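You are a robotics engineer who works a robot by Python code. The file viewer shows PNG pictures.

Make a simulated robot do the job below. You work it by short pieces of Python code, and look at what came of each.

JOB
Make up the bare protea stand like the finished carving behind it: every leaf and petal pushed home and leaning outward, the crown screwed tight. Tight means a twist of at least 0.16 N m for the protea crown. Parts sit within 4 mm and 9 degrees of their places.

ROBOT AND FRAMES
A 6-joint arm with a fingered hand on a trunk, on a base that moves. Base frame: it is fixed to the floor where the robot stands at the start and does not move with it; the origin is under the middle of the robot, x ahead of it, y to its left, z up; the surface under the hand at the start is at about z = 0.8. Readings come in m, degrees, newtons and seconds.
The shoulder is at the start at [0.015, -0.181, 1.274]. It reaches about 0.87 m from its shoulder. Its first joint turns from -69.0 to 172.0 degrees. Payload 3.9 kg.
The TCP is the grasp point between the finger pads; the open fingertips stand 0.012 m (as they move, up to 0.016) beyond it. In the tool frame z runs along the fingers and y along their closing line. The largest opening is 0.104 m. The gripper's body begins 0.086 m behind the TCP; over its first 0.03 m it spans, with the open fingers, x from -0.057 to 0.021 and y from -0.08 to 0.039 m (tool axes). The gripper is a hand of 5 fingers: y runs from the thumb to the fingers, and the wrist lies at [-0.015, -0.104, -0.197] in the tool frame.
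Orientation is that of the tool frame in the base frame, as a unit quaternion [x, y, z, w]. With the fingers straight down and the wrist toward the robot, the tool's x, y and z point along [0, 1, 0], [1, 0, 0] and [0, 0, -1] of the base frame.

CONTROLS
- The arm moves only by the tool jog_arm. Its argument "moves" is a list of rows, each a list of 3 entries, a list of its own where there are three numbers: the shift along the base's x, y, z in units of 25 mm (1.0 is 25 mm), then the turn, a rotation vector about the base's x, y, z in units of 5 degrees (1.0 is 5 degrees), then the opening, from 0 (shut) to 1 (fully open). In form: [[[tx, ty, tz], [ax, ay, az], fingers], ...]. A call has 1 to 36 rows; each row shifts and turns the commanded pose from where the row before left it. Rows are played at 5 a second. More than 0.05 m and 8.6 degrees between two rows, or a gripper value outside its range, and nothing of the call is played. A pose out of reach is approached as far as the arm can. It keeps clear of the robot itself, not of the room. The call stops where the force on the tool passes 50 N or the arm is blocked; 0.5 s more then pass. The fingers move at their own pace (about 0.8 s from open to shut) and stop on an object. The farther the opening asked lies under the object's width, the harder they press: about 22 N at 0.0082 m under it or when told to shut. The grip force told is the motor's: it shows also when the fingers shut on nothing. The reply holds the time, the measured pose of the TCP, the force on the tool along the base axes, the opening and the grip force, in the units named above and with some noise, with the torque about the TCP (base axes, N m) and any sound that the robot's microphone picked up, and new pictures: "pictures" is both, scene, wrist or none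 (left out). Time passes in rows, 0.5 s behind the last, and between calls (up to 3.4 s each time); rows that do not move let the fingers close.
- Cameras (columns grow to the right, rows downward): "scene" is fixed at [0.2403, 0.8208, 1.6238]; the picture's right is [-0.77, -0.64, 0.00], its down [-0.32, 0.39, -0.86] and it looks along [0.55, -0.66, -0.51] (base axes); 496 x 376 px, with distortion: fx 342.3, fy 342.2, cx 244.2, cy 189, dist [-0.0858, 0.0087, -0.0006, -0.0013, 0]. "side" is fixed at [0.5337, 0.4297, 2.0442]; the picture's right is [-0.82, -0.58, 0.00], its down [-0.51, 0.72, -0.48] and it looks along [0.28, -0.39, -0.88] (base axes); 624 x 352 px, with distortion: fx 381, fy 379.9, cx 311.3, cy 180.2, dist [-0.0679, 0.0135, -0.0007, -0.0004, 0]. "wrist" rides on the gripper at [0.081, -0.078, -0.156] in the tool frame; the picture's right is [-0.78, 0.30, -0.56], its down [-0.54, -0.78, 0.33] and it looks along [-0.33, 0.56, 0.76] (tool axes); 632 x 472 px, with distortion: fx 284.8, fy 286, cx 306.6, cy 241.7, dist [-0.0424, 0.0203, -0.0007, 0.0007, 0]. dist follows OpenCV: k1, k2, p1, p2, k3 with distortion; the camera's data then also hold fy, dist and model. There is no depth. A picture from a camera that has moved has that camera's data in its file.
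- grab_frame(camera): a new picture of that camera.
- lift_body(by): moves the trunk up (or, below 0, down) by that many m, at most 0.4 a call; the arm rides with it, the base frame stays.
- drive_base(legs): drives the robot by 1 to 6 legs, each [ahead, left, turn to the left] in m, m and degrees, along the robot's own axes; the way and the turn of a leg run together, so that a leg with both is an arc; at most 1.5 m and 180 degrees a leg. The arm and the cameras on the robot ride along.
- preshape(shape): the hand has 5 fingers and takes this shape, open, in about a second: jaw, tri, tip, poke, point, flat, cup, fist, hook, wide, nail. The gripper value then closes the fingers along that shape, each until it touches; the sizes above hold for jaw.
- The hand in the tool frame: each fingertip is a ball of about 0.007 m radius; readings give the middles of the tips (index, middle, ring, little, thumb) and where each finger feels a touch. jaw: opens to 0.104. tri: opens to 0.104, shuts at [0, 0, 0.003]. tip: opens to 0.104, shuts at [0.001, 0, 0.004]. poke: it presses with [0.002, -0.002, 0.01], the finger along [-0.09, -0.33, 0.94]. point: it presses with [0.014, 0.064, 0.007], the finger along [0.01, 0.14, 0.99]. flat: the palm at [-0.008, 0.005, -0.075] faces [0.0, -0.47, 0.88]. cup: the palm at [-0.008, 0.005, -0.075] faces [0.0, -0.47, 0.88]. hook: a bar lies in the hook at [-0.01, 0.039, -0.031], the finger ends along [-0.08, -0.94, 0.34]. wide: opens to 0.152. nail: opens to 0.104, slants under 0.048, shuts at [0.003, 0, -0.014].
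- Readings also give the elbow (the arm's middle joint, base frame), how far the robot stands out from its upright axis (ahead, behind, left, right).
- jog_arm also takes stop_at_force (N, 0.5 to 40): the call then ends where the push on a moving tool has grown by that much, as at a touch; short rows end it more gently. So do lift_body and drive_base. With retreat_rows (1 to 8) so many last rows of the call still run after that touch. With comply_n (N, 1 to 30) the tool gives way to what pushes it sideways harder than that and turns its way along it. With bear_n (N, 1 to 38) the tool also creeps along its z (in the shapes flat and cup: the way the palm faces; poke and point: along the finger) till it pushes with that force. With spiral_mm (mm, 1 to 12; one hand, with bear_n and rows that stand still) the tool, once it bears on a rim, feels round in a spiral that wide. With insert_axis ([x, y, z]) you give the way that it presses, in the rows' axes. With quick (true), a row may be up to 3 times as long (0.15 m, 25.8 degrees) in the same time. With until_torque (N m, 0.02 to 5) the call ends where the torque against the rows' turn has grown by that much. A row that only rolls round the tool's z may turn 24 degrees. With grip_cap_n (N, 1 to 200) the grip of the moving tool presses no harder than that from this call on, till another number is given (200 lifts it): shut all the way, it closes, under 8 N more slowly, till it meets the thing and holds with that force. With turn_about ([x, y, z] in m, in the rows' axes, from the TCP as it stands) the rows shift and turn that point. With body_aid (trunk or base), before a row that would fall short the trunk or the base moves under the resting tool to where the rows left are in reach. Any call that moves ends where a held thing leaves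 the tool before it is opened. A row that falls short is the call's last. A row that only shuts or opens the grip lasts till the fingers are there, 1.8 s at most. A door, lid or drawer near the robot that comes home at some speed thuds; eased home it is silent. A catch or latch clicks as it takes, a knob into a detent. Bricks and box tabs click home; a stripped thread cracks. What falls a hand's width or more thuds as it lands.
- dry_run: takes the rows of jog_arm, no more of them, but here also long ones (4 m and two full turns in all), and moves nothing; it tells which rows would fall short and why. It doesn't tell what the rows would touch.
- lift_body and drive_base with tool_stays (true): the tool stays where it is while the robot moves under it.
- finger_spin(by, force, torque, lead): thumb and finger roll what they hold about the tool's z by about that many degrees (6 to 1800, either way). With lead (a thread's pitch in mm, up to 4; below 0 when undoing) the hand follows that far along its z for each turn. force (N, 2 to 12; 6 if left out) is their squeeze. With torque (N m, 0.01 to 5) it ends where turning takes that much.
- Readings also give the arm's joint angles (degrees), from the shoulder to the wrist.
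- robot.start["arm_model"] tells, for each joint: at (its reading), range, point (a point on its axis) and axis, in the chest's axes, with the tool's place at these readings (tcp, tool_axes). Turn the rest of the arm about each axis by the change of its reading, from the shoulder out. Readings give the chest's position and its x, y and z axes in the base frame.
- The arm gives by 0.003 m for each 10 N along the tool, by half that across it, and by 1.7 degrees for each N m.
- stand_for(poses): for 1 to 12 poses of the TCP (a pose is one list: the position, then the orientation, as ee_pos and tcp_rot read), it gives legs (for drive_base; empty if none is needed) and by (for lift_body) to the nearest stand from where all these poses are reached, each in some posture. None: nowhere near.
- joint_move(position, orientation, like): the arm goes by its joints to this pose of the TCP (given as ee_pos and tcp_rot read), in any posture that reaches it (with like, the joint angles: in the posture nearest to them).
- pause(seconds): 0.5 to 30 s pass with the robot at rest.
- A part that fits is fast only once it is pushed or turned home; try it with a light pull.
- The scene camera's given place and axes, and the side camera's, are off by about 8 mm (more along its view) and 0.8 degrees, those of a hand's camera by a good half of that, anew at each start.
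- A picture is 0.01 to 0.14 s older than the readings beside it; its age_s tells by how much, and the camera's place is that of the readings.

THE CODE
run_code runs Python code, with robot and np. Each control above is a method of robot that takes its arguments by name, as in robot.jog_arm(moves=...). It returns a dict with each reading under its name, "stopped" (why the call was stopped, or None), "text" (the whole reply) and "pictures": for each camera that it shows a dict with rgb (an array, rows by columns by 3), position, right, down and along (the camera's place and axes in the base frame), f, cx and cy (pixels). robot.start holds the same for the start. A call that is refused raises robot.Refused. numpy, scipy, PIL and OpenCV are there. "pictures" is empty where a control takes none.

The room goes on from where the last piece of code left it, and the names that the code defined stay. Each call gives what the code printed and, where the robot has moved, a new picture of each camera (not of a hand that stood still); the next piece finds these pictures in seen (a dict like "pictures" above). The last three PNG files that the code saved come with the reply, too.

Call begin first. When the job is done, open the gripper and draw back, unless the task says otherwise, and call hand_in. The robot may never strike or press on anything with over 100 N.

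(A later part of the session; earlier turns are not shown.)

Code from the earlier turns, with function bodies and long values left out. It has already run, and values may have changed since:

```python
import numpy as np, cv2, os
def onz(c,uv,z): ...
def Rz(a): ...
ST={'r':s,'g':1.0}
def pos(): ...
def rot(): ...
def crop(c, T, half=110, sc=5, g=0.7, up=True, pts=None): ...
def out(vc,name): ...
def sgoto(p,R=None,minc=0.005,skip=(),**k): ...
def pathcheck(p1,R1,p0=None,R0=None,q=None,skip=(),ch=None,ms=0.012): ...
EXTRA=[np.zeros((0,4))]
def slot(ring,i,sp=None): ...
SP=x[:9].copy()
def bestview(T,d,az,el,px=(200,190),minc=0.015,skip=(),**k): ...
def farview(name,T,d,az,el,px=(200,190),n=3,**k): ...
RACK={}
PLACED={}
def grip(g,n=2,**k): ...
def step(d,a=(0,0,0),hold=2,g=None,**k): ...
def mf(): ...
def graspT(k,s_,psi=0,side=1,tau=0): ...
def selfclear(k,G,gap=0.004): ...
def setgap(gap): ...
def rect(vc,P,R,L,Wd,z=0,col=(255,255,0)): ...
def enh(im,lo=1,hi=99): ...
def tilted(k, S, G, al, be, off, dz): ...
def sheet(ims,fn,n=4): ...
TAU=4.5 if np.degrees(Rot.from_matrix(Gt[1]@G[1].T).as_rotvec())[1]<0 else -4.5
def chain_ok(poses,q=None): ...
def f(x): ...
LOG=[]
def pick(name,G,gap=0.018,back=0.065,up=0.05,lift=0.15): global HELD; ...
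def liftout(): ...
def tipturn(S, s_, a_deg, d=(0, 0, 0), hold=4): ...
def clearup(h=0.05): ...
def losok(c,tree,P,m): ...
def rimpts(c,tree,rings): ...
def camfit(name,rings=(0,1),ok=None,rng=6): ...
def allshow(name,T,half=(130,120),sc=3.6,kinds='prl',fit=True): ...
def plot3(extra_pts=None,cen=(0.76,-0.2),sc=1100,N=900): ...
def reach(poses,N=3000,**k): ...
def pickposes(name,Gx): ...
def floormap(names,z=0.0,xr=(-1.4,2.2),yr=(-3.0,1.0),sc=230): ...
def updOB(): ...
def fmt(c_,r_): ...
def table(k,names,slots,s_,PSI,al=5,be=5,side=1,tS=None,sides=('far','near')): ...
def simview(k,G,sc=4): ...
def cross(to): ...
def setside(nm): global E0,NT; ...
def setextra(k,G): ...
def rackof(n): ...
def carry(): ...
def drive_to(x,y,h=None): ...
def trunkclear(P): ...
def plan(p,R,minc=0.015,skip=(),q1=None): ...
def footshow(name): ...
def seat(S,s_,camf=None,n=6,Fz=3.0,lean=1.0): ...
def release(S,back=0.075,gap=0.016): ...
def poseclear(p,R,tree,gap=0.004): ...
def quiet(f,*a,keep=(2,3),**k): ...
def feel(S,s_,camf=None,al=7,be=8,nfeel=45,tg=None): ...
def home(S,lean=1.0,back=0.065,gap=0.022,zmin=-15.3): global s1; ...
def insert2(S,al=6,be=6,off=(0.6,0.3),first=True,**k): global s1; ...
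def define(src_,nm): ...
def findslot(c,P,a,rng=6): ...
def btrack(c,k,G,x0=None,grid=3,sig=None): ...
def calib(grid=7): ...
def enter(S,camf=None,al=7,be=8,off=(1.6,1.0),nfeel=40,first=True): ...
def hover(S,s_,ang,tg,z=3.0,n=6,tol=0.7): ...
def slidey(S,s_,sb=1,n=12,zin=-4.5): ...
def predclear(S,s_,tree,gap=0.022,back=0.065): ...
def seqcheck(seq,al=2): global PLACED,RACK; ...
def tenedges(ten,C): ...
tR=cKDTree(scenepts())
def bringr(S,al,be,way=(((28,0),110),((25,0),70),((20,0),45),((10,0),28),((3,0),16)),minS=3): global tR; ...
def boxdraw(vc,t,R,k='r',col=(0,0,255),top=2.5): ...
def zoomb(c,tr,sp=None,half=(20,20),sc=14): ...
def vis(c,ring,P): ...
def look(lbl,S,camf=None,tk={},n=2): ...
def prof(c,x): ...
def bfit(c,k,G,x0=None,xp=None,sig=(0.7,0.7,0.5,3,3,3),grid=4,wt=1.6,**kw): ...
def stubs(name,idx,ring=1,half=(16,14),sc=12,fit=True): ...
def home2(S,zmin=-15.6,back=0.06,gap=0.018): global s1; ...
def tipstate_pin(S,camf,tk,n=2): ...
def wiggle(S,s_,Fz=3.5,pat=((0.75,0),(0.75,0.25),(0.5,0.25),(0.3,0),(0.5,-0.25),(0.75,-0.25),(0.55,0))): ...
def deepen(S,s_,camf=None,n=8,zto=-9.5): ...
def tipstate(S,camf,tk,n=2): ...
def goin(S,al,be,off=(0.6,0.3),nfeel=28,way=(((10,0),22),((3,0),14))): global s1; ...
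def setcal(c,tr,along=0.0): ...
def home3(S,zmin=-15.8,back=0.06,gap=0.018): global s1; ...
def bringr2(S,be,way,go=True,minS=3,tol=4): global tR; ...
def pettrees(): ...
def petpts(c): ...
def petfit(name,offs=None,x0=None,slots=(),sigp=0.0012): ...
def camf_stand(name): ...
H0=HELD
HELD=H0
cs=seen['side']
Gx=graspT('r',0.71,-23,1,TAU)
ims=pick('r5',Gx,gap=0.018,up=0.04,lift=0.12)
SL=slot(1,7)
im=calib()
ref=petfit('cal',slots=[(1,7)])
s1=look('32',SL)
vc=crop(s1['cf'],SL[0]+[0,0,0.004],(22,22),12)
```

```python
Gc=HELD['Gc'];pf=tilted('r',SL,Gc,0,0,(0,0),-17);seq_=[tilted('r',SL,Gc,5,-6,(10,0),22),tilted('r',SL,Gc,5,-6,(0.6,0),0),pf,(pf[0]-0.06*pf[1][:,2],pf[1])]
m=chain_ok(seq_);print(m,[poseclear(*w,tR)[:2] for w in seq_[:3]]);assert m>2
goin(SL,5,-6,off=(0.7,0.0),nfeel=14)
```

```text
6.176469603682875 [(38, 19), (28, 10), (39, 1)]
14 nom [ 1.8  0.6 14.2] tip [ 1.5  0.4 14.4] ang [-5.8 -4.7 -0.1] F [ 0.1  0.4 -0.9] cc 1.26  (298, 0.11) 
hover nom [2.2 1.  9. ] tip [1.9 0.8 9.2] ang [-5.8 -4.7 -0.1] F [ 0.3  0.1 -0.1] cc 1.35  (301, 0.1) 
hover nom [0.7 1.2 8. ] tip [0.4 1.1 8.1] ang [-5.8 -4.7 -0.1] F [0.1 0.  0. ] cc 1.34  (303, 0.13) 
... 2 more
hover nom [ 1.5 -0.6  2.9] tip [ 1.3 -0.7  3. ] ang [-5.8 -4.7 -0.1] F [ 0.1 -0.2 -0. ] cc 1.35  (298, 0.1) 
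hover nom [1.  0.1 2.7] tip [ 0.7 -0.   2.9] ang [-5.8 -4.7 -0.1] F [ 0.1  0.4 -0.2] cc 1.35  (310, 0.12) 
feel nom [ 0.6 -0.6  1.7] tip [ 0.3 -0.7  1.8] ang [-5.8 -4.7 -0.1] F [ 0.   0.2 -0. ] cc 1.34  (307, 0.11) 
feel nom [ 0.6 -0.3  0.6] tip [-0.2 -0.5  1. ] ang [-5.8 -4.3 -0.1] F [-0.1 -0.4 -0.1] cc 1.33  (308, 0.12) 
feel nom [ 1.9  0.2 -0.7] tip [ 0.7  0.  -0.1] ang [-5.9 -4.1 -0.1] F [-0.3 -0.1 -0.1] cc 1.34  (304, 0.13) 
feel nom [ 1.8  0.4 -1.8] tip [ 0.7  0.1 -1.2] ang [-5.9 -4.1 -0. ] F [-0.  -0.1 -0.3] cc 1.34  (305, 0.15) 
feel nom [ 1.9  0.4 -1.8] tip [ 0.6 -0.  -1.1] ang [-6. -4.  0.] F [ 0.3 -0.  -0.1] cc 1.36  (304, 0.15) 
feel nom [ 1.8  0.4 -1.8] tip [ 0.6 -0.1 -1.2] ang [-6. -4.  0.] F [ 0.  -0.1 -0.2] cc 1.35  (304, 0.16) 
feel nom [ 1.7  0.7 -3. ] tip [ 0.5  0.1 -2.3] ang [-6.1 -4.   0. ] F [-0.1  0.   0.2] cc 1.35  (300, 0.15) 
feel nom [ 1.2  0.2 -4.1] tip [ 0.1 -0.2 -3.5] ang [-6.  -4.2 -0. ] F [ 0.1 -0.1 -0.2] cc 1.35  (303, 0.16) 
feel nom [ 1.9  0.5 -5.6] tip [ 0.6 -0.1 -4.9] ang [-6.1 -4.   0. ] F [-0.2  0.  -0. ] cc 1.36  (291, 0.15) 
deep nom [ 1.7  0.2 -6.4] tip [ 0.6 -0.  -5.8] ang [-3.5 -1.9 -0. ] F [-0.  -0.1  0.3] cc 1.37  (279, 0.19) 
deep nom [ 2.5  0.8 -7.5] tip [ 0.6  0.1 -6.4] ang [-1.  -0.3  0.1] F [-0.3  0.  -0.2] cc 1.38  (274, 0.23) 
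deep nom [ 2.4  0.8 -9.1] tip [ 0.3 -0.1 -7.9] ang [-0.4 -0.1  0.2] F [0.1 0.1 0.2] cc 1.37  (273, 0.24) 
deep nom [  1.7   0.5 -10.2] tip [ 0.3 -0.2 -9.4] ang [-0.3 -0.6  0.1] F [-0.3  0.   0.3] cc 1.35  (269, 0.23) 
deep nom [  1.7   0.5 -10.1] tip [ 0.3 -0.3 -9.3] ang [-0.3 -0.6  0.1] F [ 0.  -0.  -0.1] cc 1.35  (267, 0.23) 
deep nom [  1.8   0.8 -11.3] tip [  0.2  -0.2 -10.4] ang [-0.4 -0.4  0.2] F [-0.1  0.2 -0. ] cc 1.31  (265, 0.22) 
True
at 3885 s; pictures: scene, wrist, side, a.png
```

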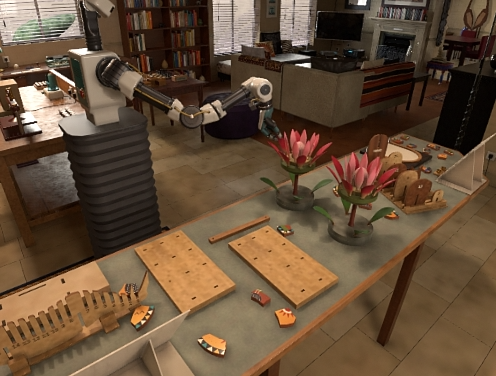

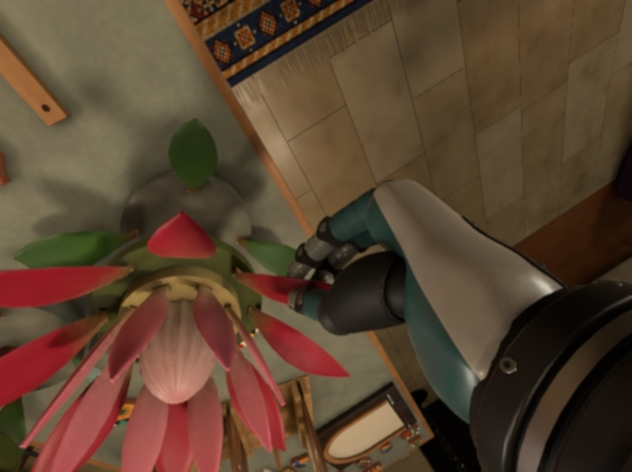

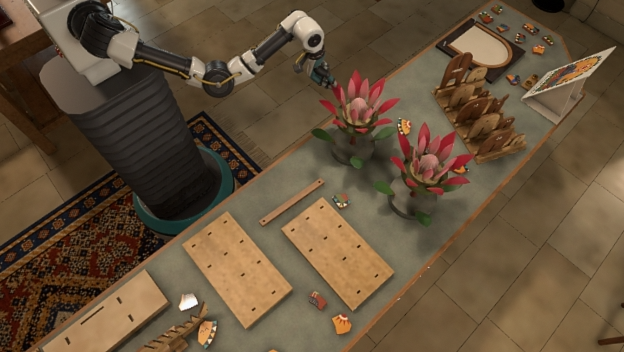

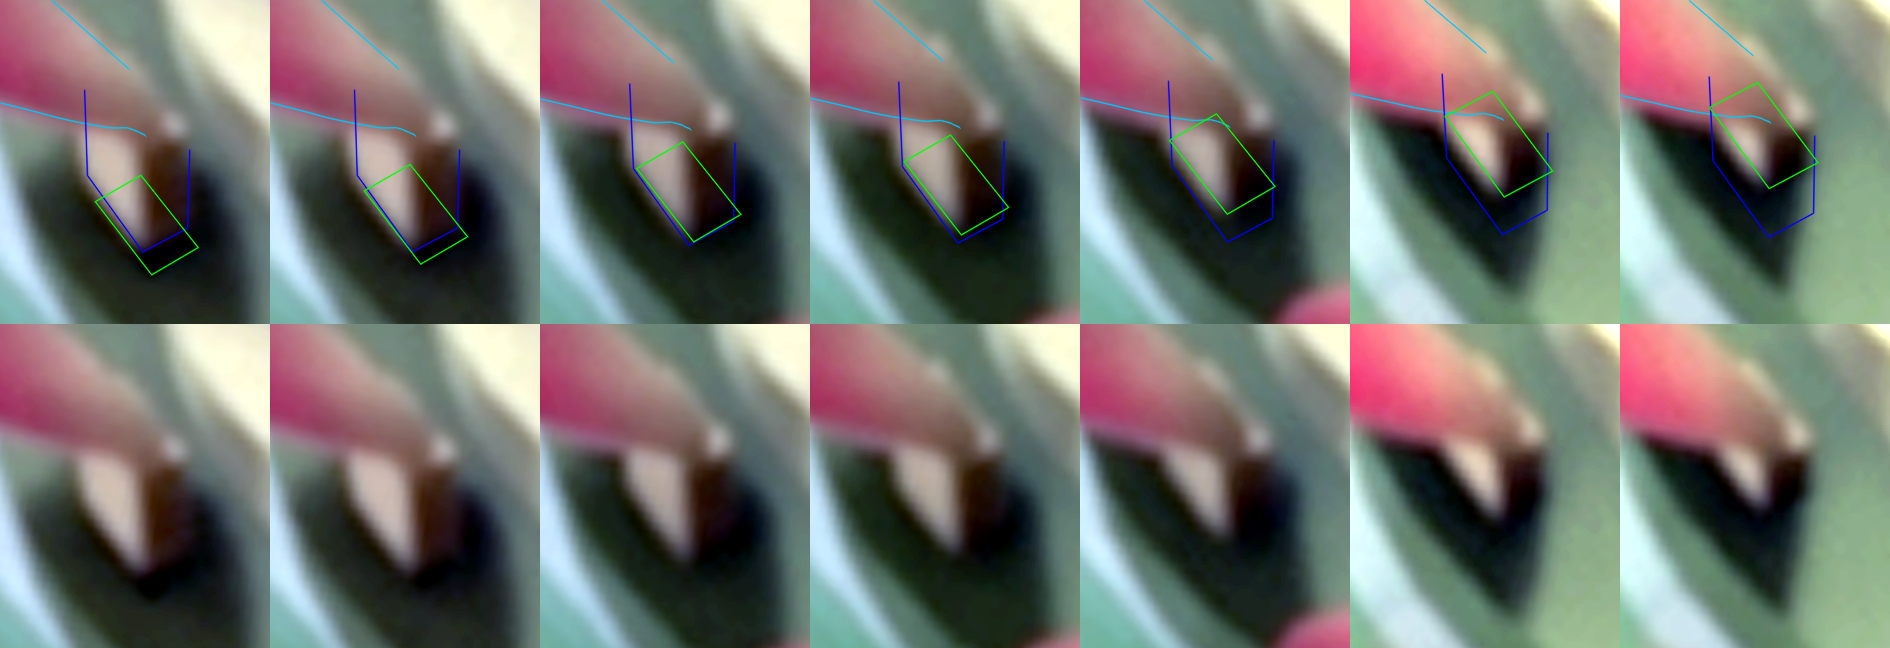

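```python
p_,R_=pos(),rot();pe=p_+Rz(SL[1])@[-0.003,0,-0.009];m=chain_ok([(pe,R_),(pe-0.06*R_[:,2],R_)]);print(m);assert m>1
home3(SL)
```

```text
6.594245023081456
[38, 34, 51, 70]
... 2 more
push nom [  2.    0.5 -16.4] tip [ -0.3  -1.5 -15. ] ang [-0.9  0.1  0.5] F [0.1 0.2 1.3] cc 1.15  (258, 0.23) 
push nom [  2.    1.1 -16.9] tip [ -0.6  -2.  -15.3] ang [-1.6  0.4  0.8] F [ 0.6 -0.3  3.6] cc 1.15  (264, 0.22) 
seat nom [  1.5   1.2 -16.4] tip [ -0.5  -1.9 -15.1] ang [-1.5 -0.2  0.8] F [ 1.9 -0.2  3.5] cc 1.13  (268, 0.21) 
seat nom [  1.3   1.2 -16.1] tip [ -0.4  -1.5 -15.1] ang [-1.3 -0.4  0.7] F [1.8 0.2 3.1] cc 1.14  (270, 0.23) 
seat nom [  1.3   1.2 -16.2] tip [ -0.4  -1.4 -15.1] ang [-1.3 -0.4  0.7] F [1.6 0.5 3.4] cc 1.15  (270, 0.21) 
seat nom [  1.3   1.1 -16.3] tip [ -0.4  -1.7 -15.3] ang [-1.4 -0.4  0.7] F [1.9 0.5 3.5] cc 1.17  (271, 0.22) 
wig nom [  1.1   1.4 -16. ] tip [ -0.4  -1.4 -15. ] ang [-1.4 -0.5  0.8] F [1.7 0.2 3.4] cc 1.12  (264, 0.22) 
wig nom [  0.2   1.  -15.6] tip [ -0.4  -2.  -15.1] ang [-1.5 -1.1  0.8] F [ 1.8 -0.1  3.8] cc 1.19  (263, 0.22) 
wig nom [  0.5   0.7 -15.6] tip [ -0.2  -2.1 -15.1] ang [-1.4 -1.   0.8] F [1.9 0.3 3.2] cc 1.19  (261, 0.22) 
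wig nom [  0.6   0.7 -15.5] tip [ -0.2  -2.1 -15. ] ang [-1.3 -0.9  0.7] F [1.7 0.4 2.7] cc 1.16  (263, 0.22) 
wig nom [  1.3   1.4 -16.2] tip [ -0.3  -1.5 -15.3] ang [-1.4 -0.5  0.8] F [ 2.2 -0.   3.9] cc 1.16  (269, 0.21) 
wig nom [  0.4   1.9 -16. ] tip [ -0.5  -1.9 -15.4] ang [-1.9 -0.9  1.1] F [ 2.2 -0.   3.9] cc 1.17  (265, 0.23) 
wig nom [  0.4   2.1 -15.8] tip [ -0.4  -1.7 -15.1] ang [-1.9 -0.9  1.1] F [ 1.9 -0.2  3.1] cc 1.18  (263, 0.22) 
NOT released
at 3899 s; pictures: scene, wrist, side, b.png
```

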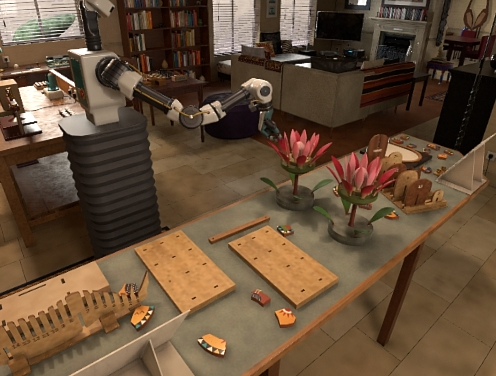

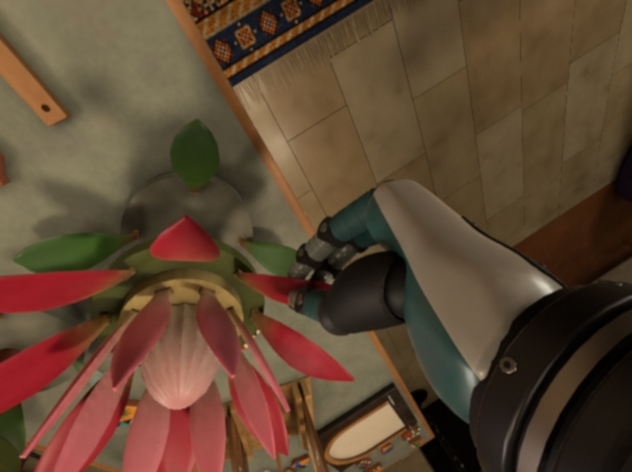

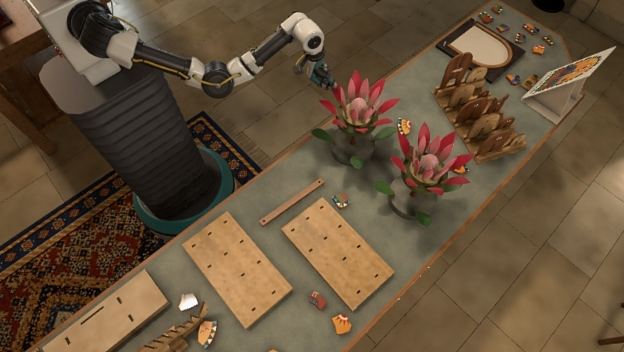

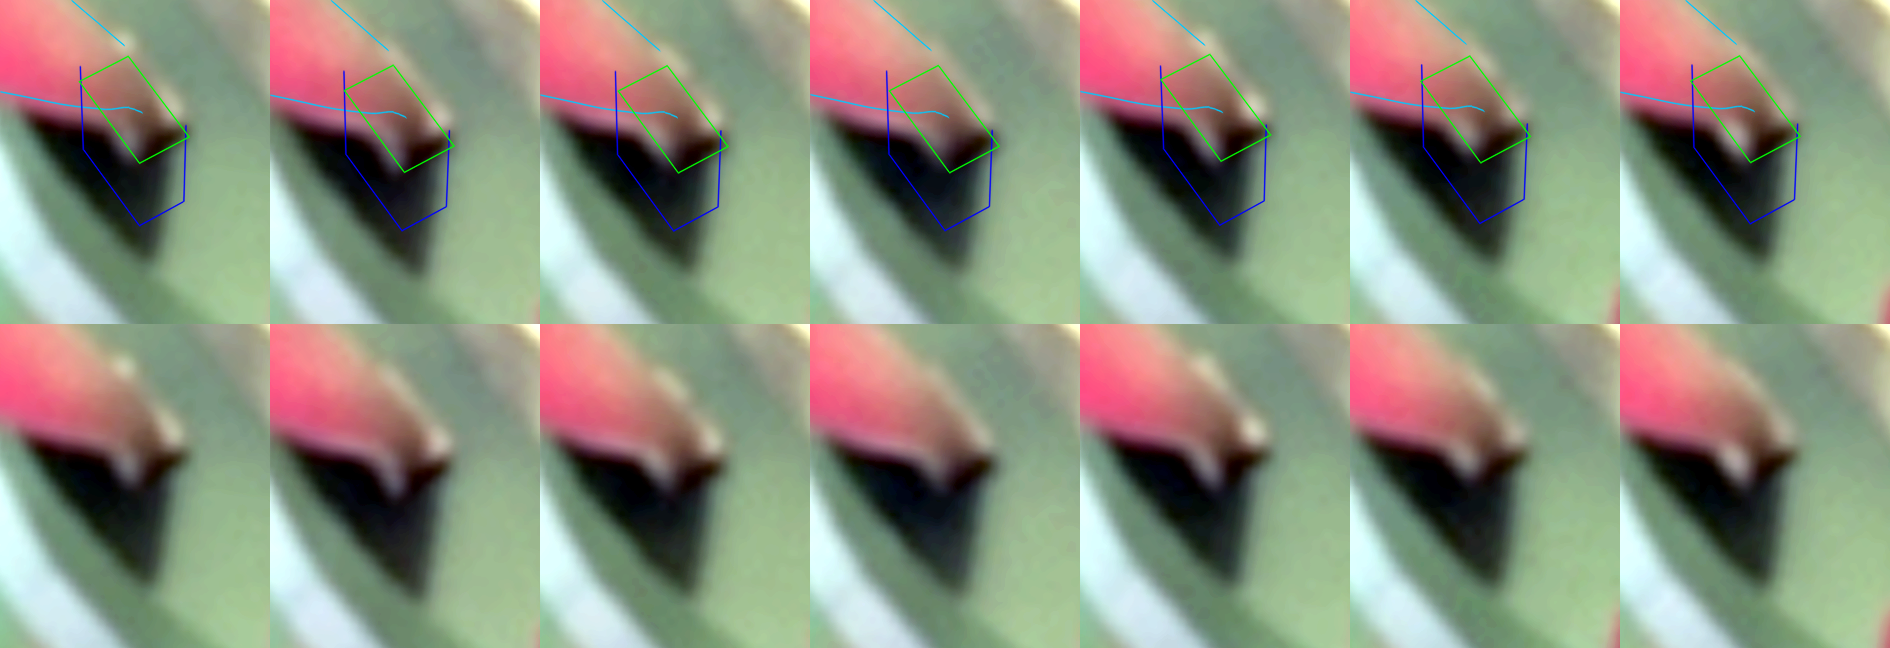

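```python
HELD['pinned']=True;grip(0,2,grip_cap_n=14);Ra=Rz(SL[1]);LOG.clear();s1=look('pin',SL)
for d_,a_ in [((-1,0,-1),(0,0,0)),((0,2,0),(0,0,0)),((0,-4,0),(0,0,0)),((0,2,-0.5),(0,0,2)),((0,0,0),(0,0,-4)),((1.5,0,0),(0,0,2)),((-2.5,0,0),(0,0,0))]:
    tipturn(SL,s1,a_,d_,hold=3);s1=look('rock',SL)
    if np.linalg.norm(s1['F'])>10: break
sheet(LOG[-7:],'a.png',7)
```

```text
pin nom [  0.4   1.9 -15.8] tip [  0.    0.  -15.5] ang [-1.  -1.2  0.6] F [ 2.4 -0.3  3.3] cc 1.0  (263, 0.23) 
rock nom [ -0.4   2.  -15.6] tip [  0.   -0.  -15.8] ang [-1.  -1.7  0.6] F [ 2.7 -0.2  4.5] cc 1.0  (262, 0.23) 
rock nom [ -0.5   3.5 -15.5] tip [  0.   -0.  -15.6] ang [-1.8 -1.8  1. ] F [ 2.9 -0.5  4.6] cc 1.0  (265, 0.2) 
rock nom [ -0.4  -0.2 -15.5] tip [  0.   -0.  -15.7] ang [ 0.  -1.7 -0. ] F [2.1 0.6 4.7] cc 1.0  (264, 0.22) 
rock nom [  0.3   0.9 -16.1] tip [ -0.   -0.  -15.9] ang [-0.6 -1.2  2.2] F [ 2.9 -0.2  6. ] cc 1.0  (271, 0.17) 
rock nom [  0.1   1.5 -16. ] tip [ -0.    0.  -15.9] ang [-1.  -1.1 -1.6] F [3.1 0.7 5.7] cc 1.0  (259, 0.24) 
rock nom [  1.1   1.  -16.2] tip [  0.    0.  -15.6] ang [-0.7 -0.7  0.3] F [ 2.2 -0.   4.4] cc 1.0  (261, 0.23) 
rock nom [ -0.2   1.6 -15.7] tip [  0.   -0.  -15.8] ang [-1.  -1.5  0.5] F [3.1 0.2 5.8] cc 1.0  (256, 0.23)
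at 3906 s; pictures: scene, wrist, side, a.png
```

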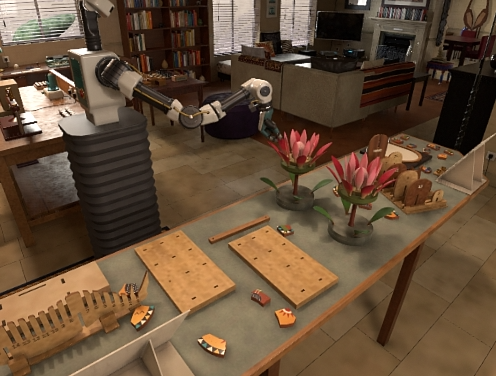

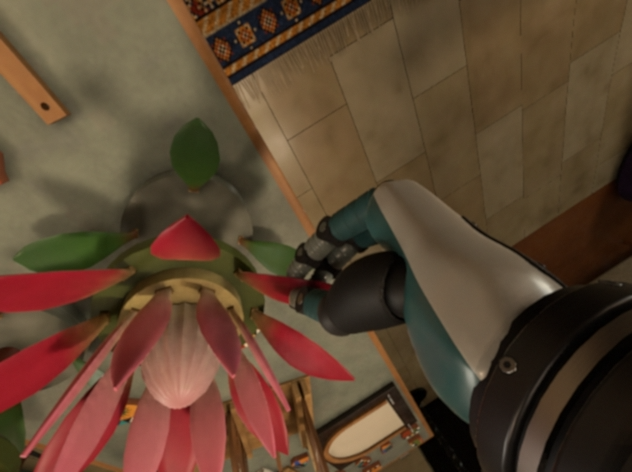

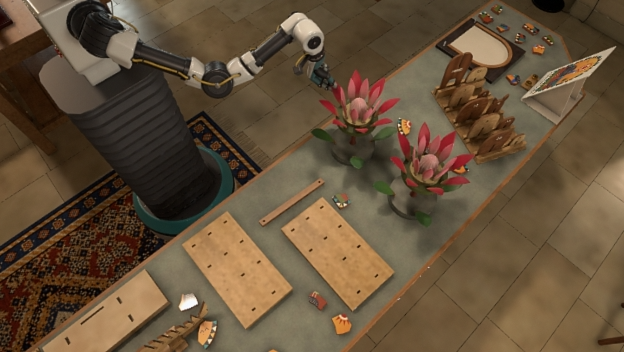

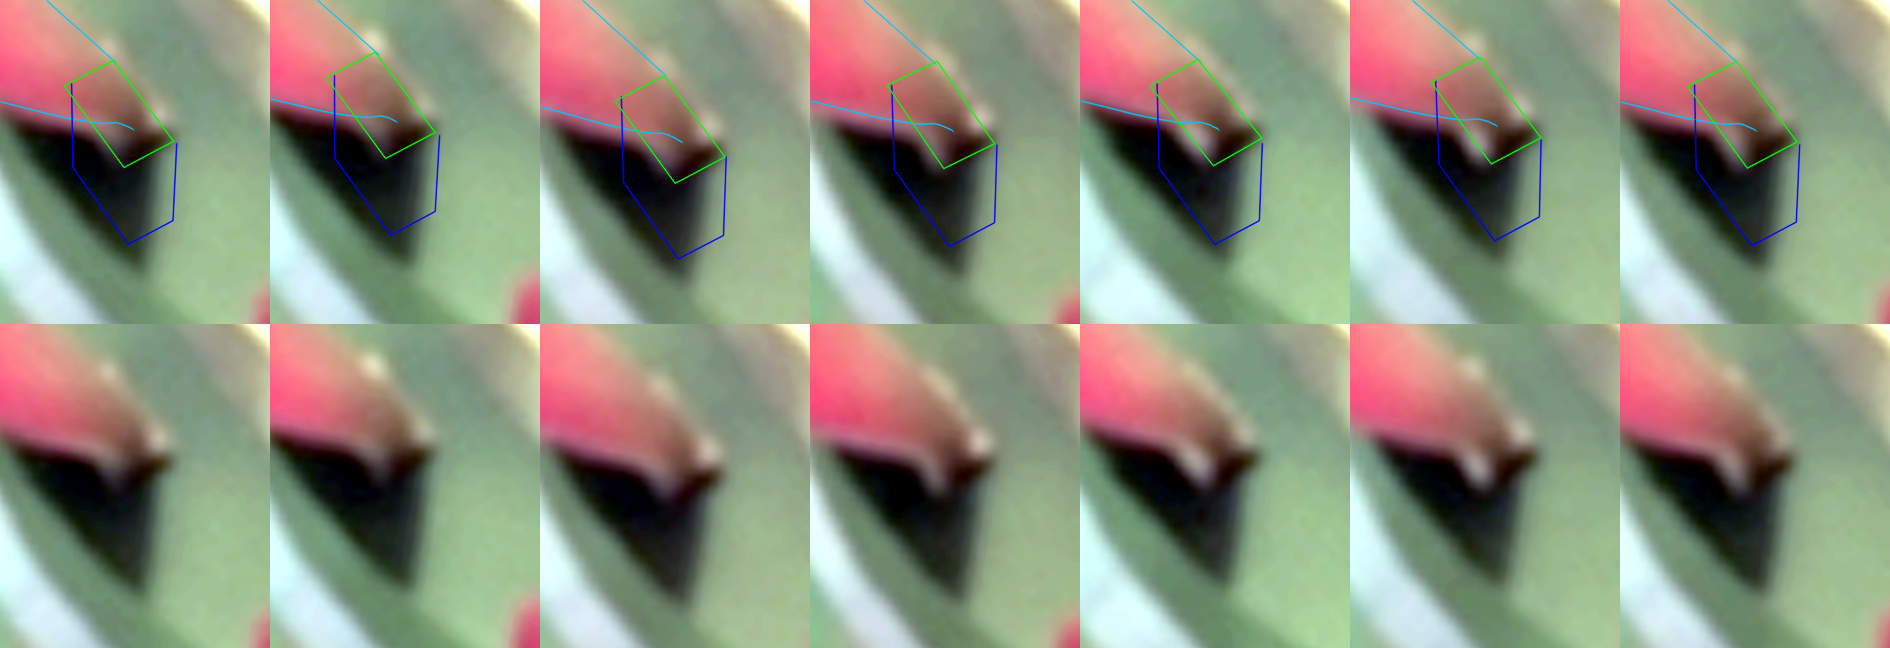

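```python
F=mf();step(F*0.22,hold=3);print(mf())
F=mf()
if np.linalg.norm(F)>3: step(F*0.2,hold=3);print(mf())
grip(setgap(0.018),3);grip(ST['g'],1,grip_cap_n=8);out(release(SL,back=0.06,gap=0.018),'b.png');print(clearup(0.05));updOB();print(RACK,len(PLACED))
```

```text
[ 2.27 -0.24  4.22]
[ 1.74 -0.25  3.41]
(np.float64(0.02628688416485893), 'or5')
{} 20
at 3916 s; pictures: scene, wrist, side, b.png
```

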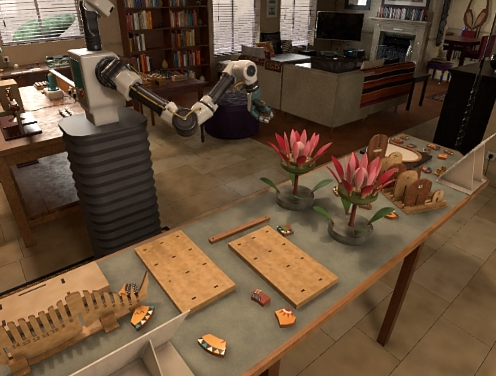

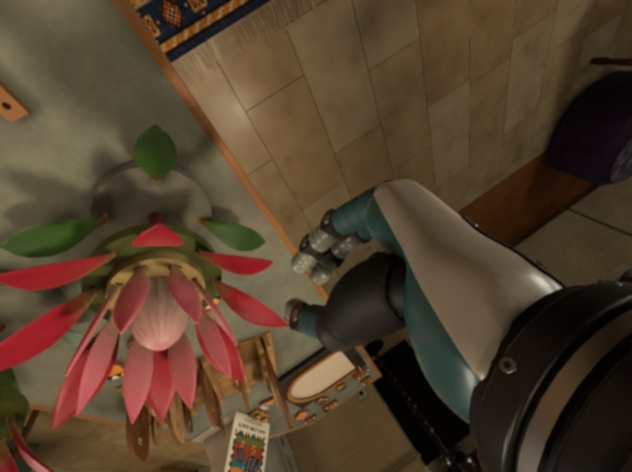

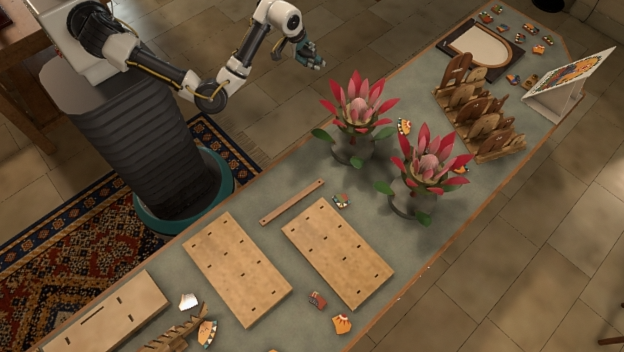

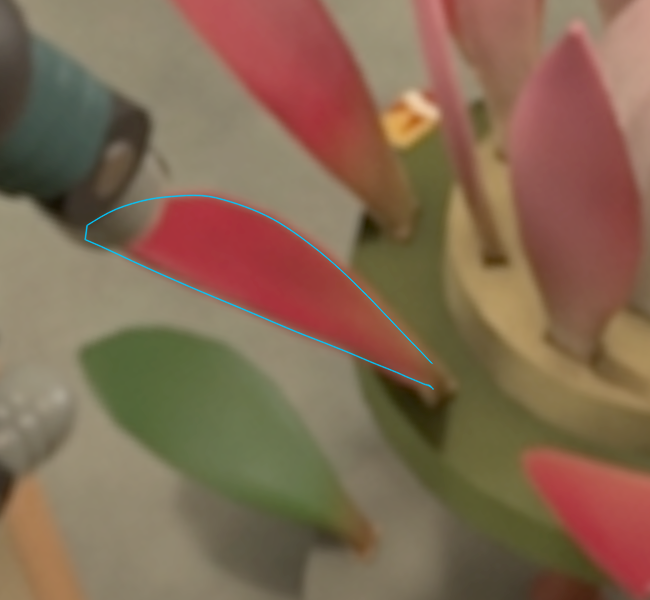

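```python
setside('far');T_=np.r_[SP[:2],1.0]
for az_ in (15,60,100,-30,-75,-110):
    for d_,el_,px_ in ((0.22,4,(150,200)),(0.26,4,(150,200)),(0.26,8,(110,190))):
        bv=bestview(T_,d_,az_,el_,px_);print(az_,d_,el_,None if bv is None else (round(bv[0]['S'],1),round(bv[0]['cl'][0],3),bv[0]['cl'][1],np.round([bv[0]['x'],bv[0]['y'],bv[0]['h'],bv[0]['z']],2).tolist()))
        if bv is not None: break
```

```text
15 0.22 4 None
15 0.26 4 None
15 0.26 8 (np.float64(22.0), np.float64(0.147), 'or3', [1.68, 0.05, 257.8, 1.34])
60 0.22 4 None
60 0.26 4 None
60 0.26 8 (np.float64(20.5), np.float64(0.144), 'or3', [1.72, -0.03, 226.94, 1.34])
100 0.22 4 None
100 0.26 4 None
100 0.26 8 (np.float64(22.0), np.float64(0.142), 'or0', [1.51, 0.06, 227.22, 1.34])
-30 0.22 4 None
-30 0.26 4 None
-30 0.26 8 (np.float64(22.0), np.float64(0.134), 'or5', [1.57, -0.21, 255.82, 1.34])
-75 0.22 4 None
-75 0.26 4 None
-75 0.26 8 (np.float64(22.0), np.float64(0.1), 'sl00', [1.56, -0.62, 219.36, 1.17])
-110 0.22 4 None
-110 0.26 4 None
-110 0.26 8 (np.float64(0.6), np.float64(0.027), 'or7', [1.42, -0.62, 253.63, 1.34])
at 3916 s; pictures: none, as the robot has not moved
```

```python
c=farview('v15',T_,0.26,15,8,px=(110,190),n=6)
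def pshow(name,T,half=(140,75),sc=6):
    cf=petfit(name);vc=crop(cf,T,half,sc);print(name,cf['n'],round(cf['res'],2),np.round(cf['x']*1000,1));return cf,vc['rgb']
cf,im=pshow('v15',T_+[0,0,0.035]);out(im,'a.png')
```

```text
t 3929.8 p [ 0.9599 -0.1905  1.0145] F [-0.6, 0.7, -0.3] T [-0.03, 0.03, -0.01] gap 0.0183 gf 0.1 q [-2.9, 36.7, 0.0, 75.3, -61.5, -70.7, 108.7]  
[   1.6783    0.0492 -102.2   ] 1.3435
v15 166 0.37 [ 0.8  0.4 -0.6 -0.8 -1.4  0.9]
at 3930 s; pictures: scene, wrist, side, a.png
```

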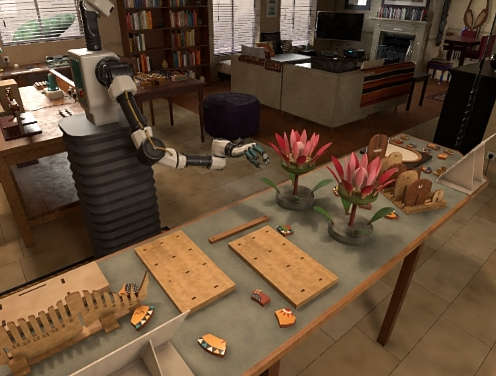

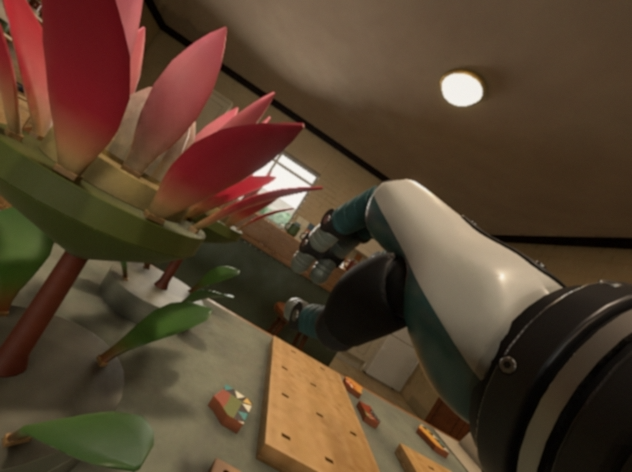

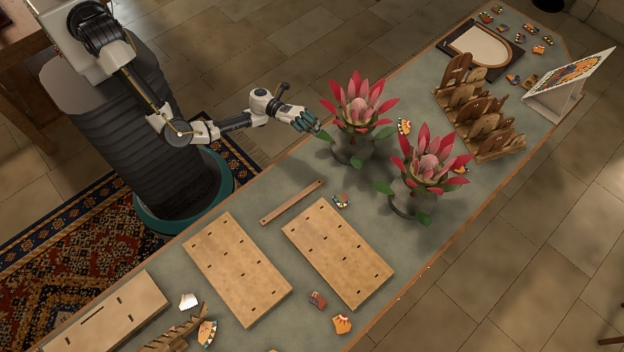

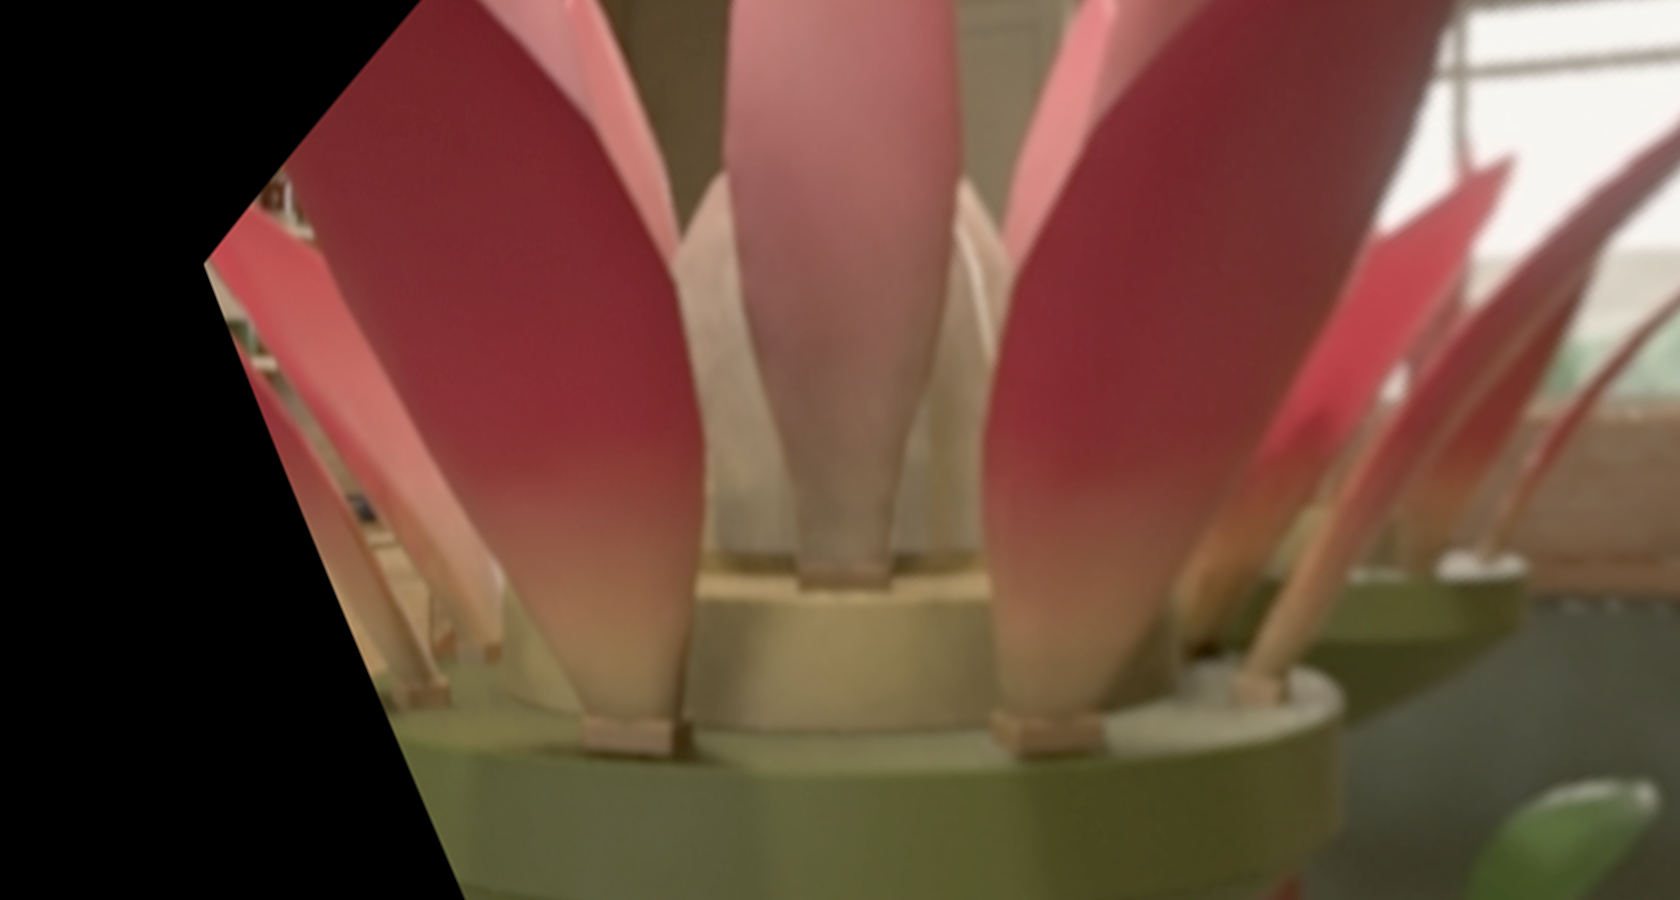

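```python
sgoto(pos()-0.04*rot()[:,2]+[0,0,0.02])
c=farview('v100',T_,0.26,112,8,px=(110,190),n=6)
cf,im=pshow('v100',T_+[0,0,0.035]);out(im,'a.png')
```

```text
t 3955.3 p [ 0.9561 -0.1876  1.0171] F [0.4, 0.1, 0.5] T [0.0, -0.01, -0.01] gap 0.0183 gf 0.0 q [54.8, 36.1, 0.0, 86.8, 104.0, -96.6, 138.2]  
[   1.5207    0.1261 -130.6   ] 1.0953
v100 108 0.32 [-0.4 -0.1  0.5  0.8  0.4  1.7]
at 3955 s; pictures: scene, wrist, side, a.png
```

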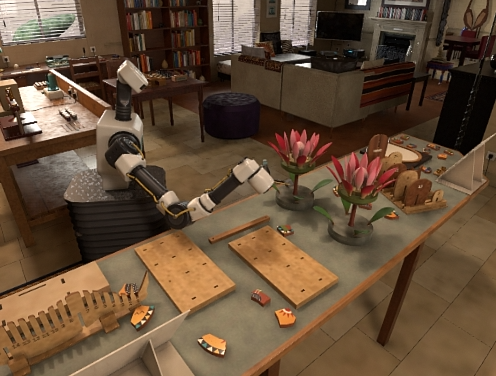

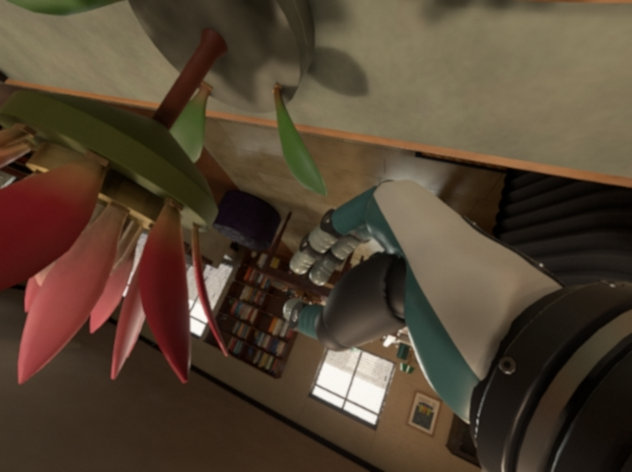

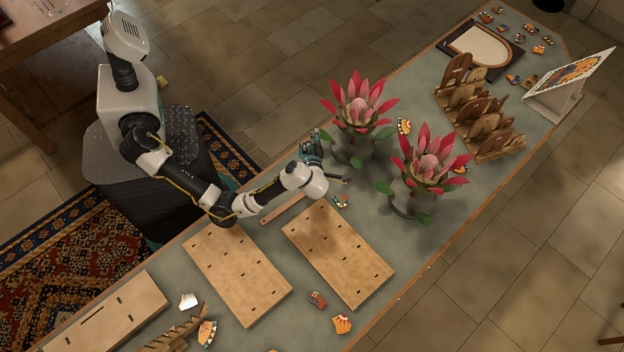

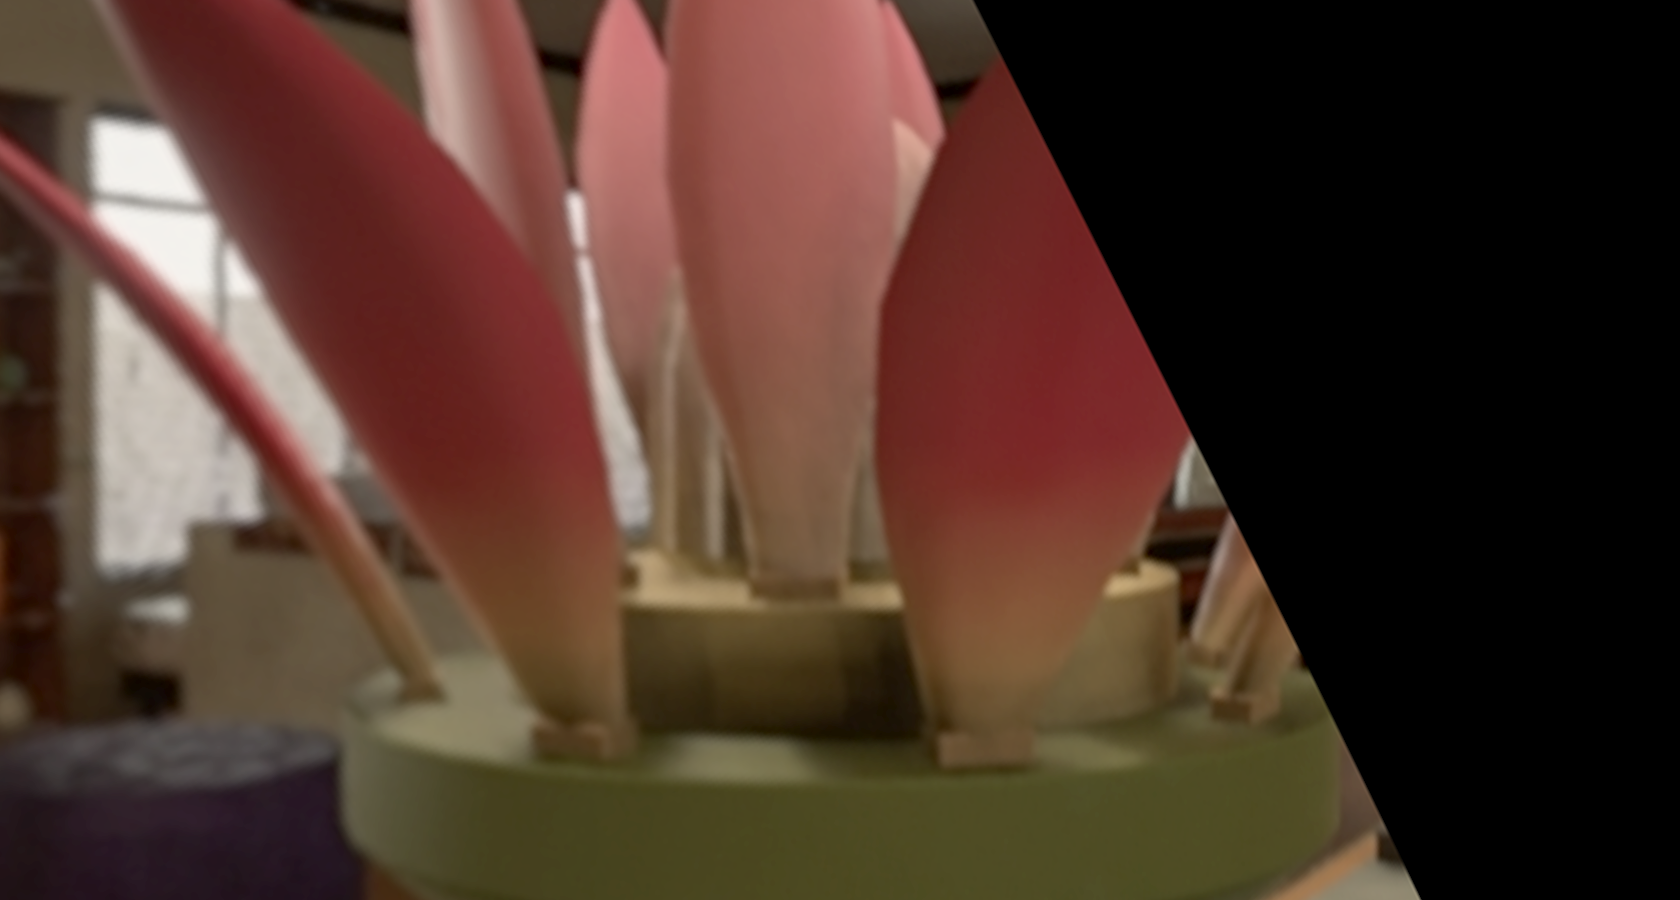

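```python
TM=np.array([0.592,-0.273,1.0]);done_=False
for az_,d_,px_ in ((60,0.26,(110,190)),(60,0.28,(130,190)),(50,0.28,(110,190)),(70,0.28,(110,190)),(60,0.32,(130,190))):
    bv=bestview(TM,d_,az_,8,px_);print(az_,d_,None if bv is None else (round(bv[0]['S'],1),round(bv[0]['cl'][0],3),bv[0]['cl'][1],np.round([bv[0]['x'],bv[0]['y'],bv[0]['h'],bv[0]['z']],2).tolist()))
    if bv is not None and bv[0]['S']>5 and bv[0]['cl'][0]>0.04:
        sgoto(pos()-0.03*rot()[:,2]+[0,0,0.02]);c=farview('m60',TM,d_,az_,8,px=px_,n=6);vc=crop(c,TM+[0,0,0.035],(140,75),6);out(vc['rgb'],'a.png');break
```

```text
60 0.26 None
60 0.28 (np.float64(0.5), np.float64(0.073), 'rackB', [1.46, -0.11, 229.4, 1.01])
50 0.28 (np.float64(4.8), np.float64(0.048), 'rackB', [1.5, 0.0, 229.4, 1.1])
70 0.28 (np.float64(21.9), np.float64(0.072), 'rackB', [1.5, 0.06, 229.4, 1.1])
t 3967.1 p [ 0.7496 -0.1936  1.0202] F [-0.5, -0.5, -0.7] T [0.0, -0.01, 0.01] gap 0.0192 gf 0.0 q [49.3, 48.3, 0.0, 85.1, 87.2, -67.2, 150.9]  
[   1.5053    0.0607 -130.7   ] 1.0969
at 3967 s; pictures: scene, wrist, side, a.png
```

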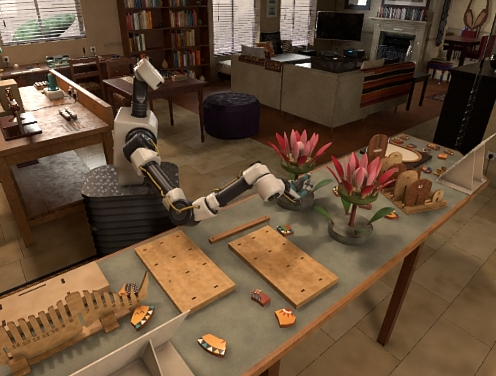

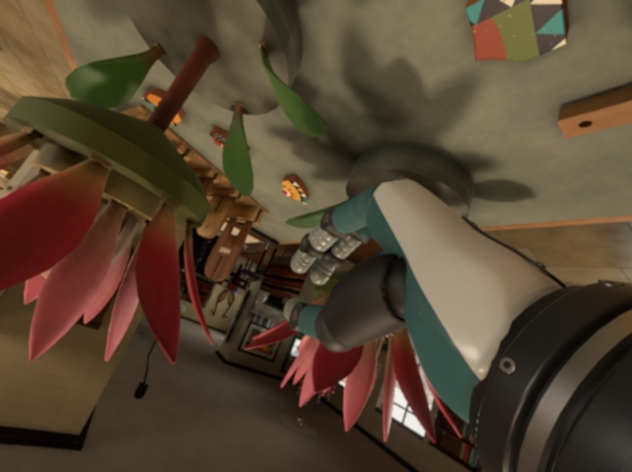

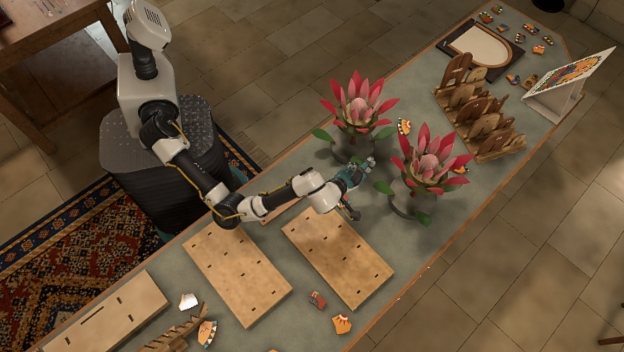

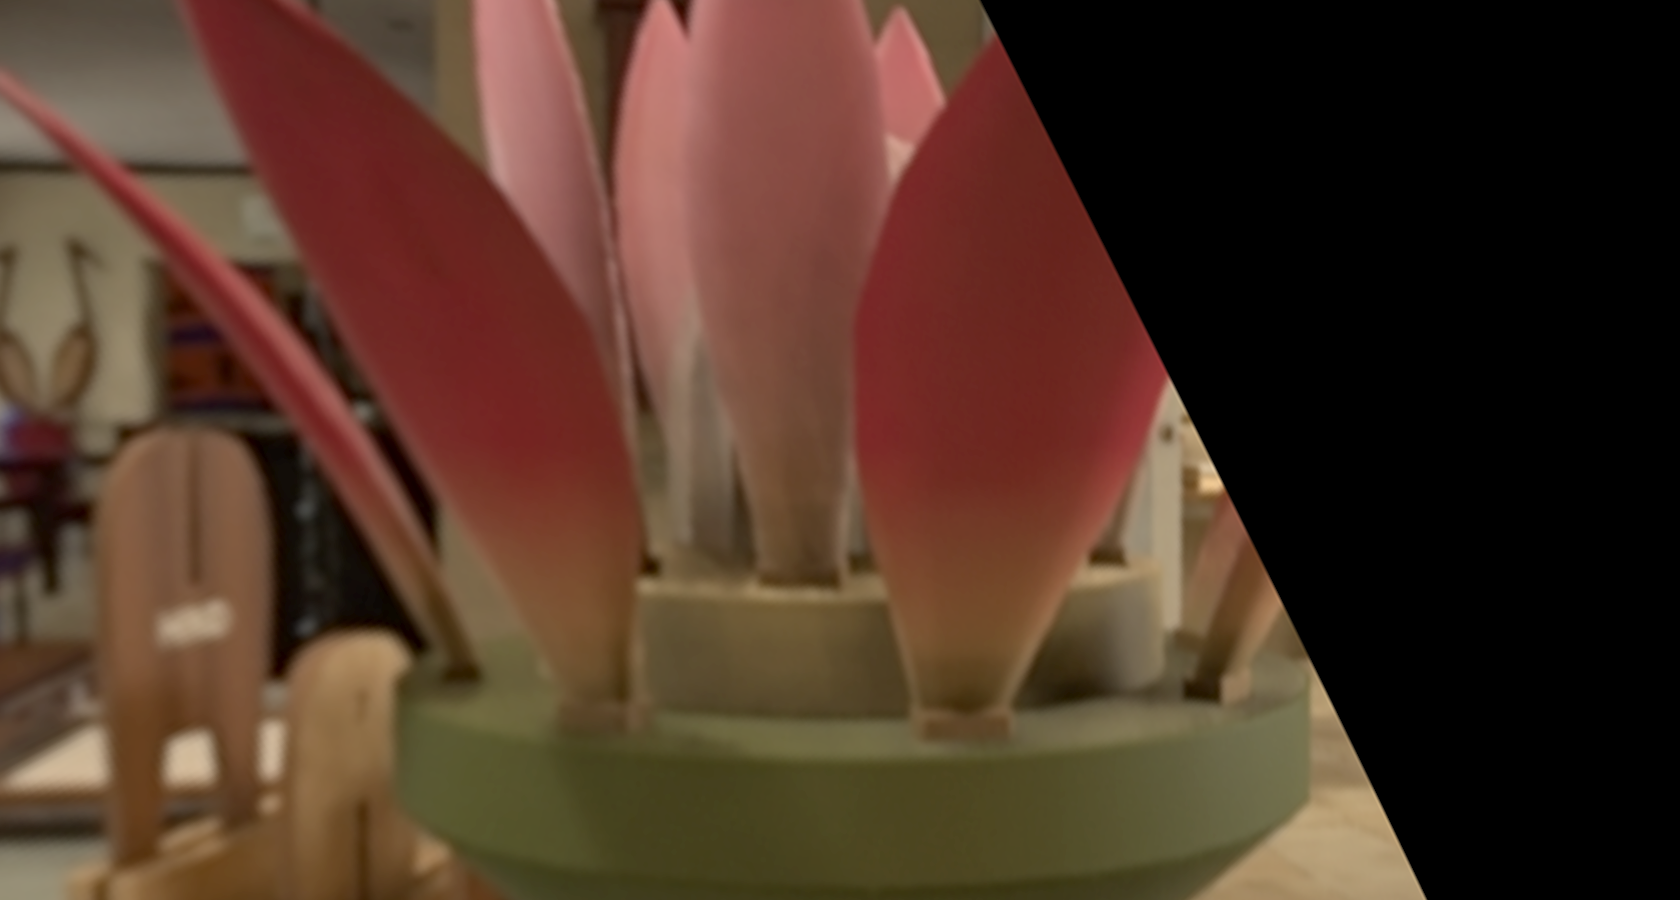

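```python
p_,R_=pos(),rot()
for dv in (-0.08*R_[:,2]+[0,0,0.0],-0.05*R_[:,2],np.zeros(3)):
    ok_,cl_,_=pathcheck(p_+dv,R_);print(ok_,cl_)
    if ok_ and cl_[0]>0.02: sgoto(p_+dv);break
carry()
c=farview('vm75',T_,0.26,-85,8,px=(110,190),n=6)
if c is not None: cf,im=pshow('vm75',T_+[0,0,0.035]);out(im,'a.png')
```

```text
True (np.float64(0.04904696309838312), 'model')
t 3999.1 p [ 1.013  -0.4336  1.0147] F [-0.2, -0.2, 0.1] T [0.0, 0.0, 0.0] gap 0.0187 gf 0.0 q [51.7, 23.1, 0.0, 60.1, -76.7, -88.0, 76.3]  
[   1.5568   -1.0201 -178.5   ] 1.1264
vm75 135 0.35 [ 1.4 -0.5  0.9 -1.7 -7.6 -0.8]
at 3999 s; pictures: scene, wrist, side, a.png
```

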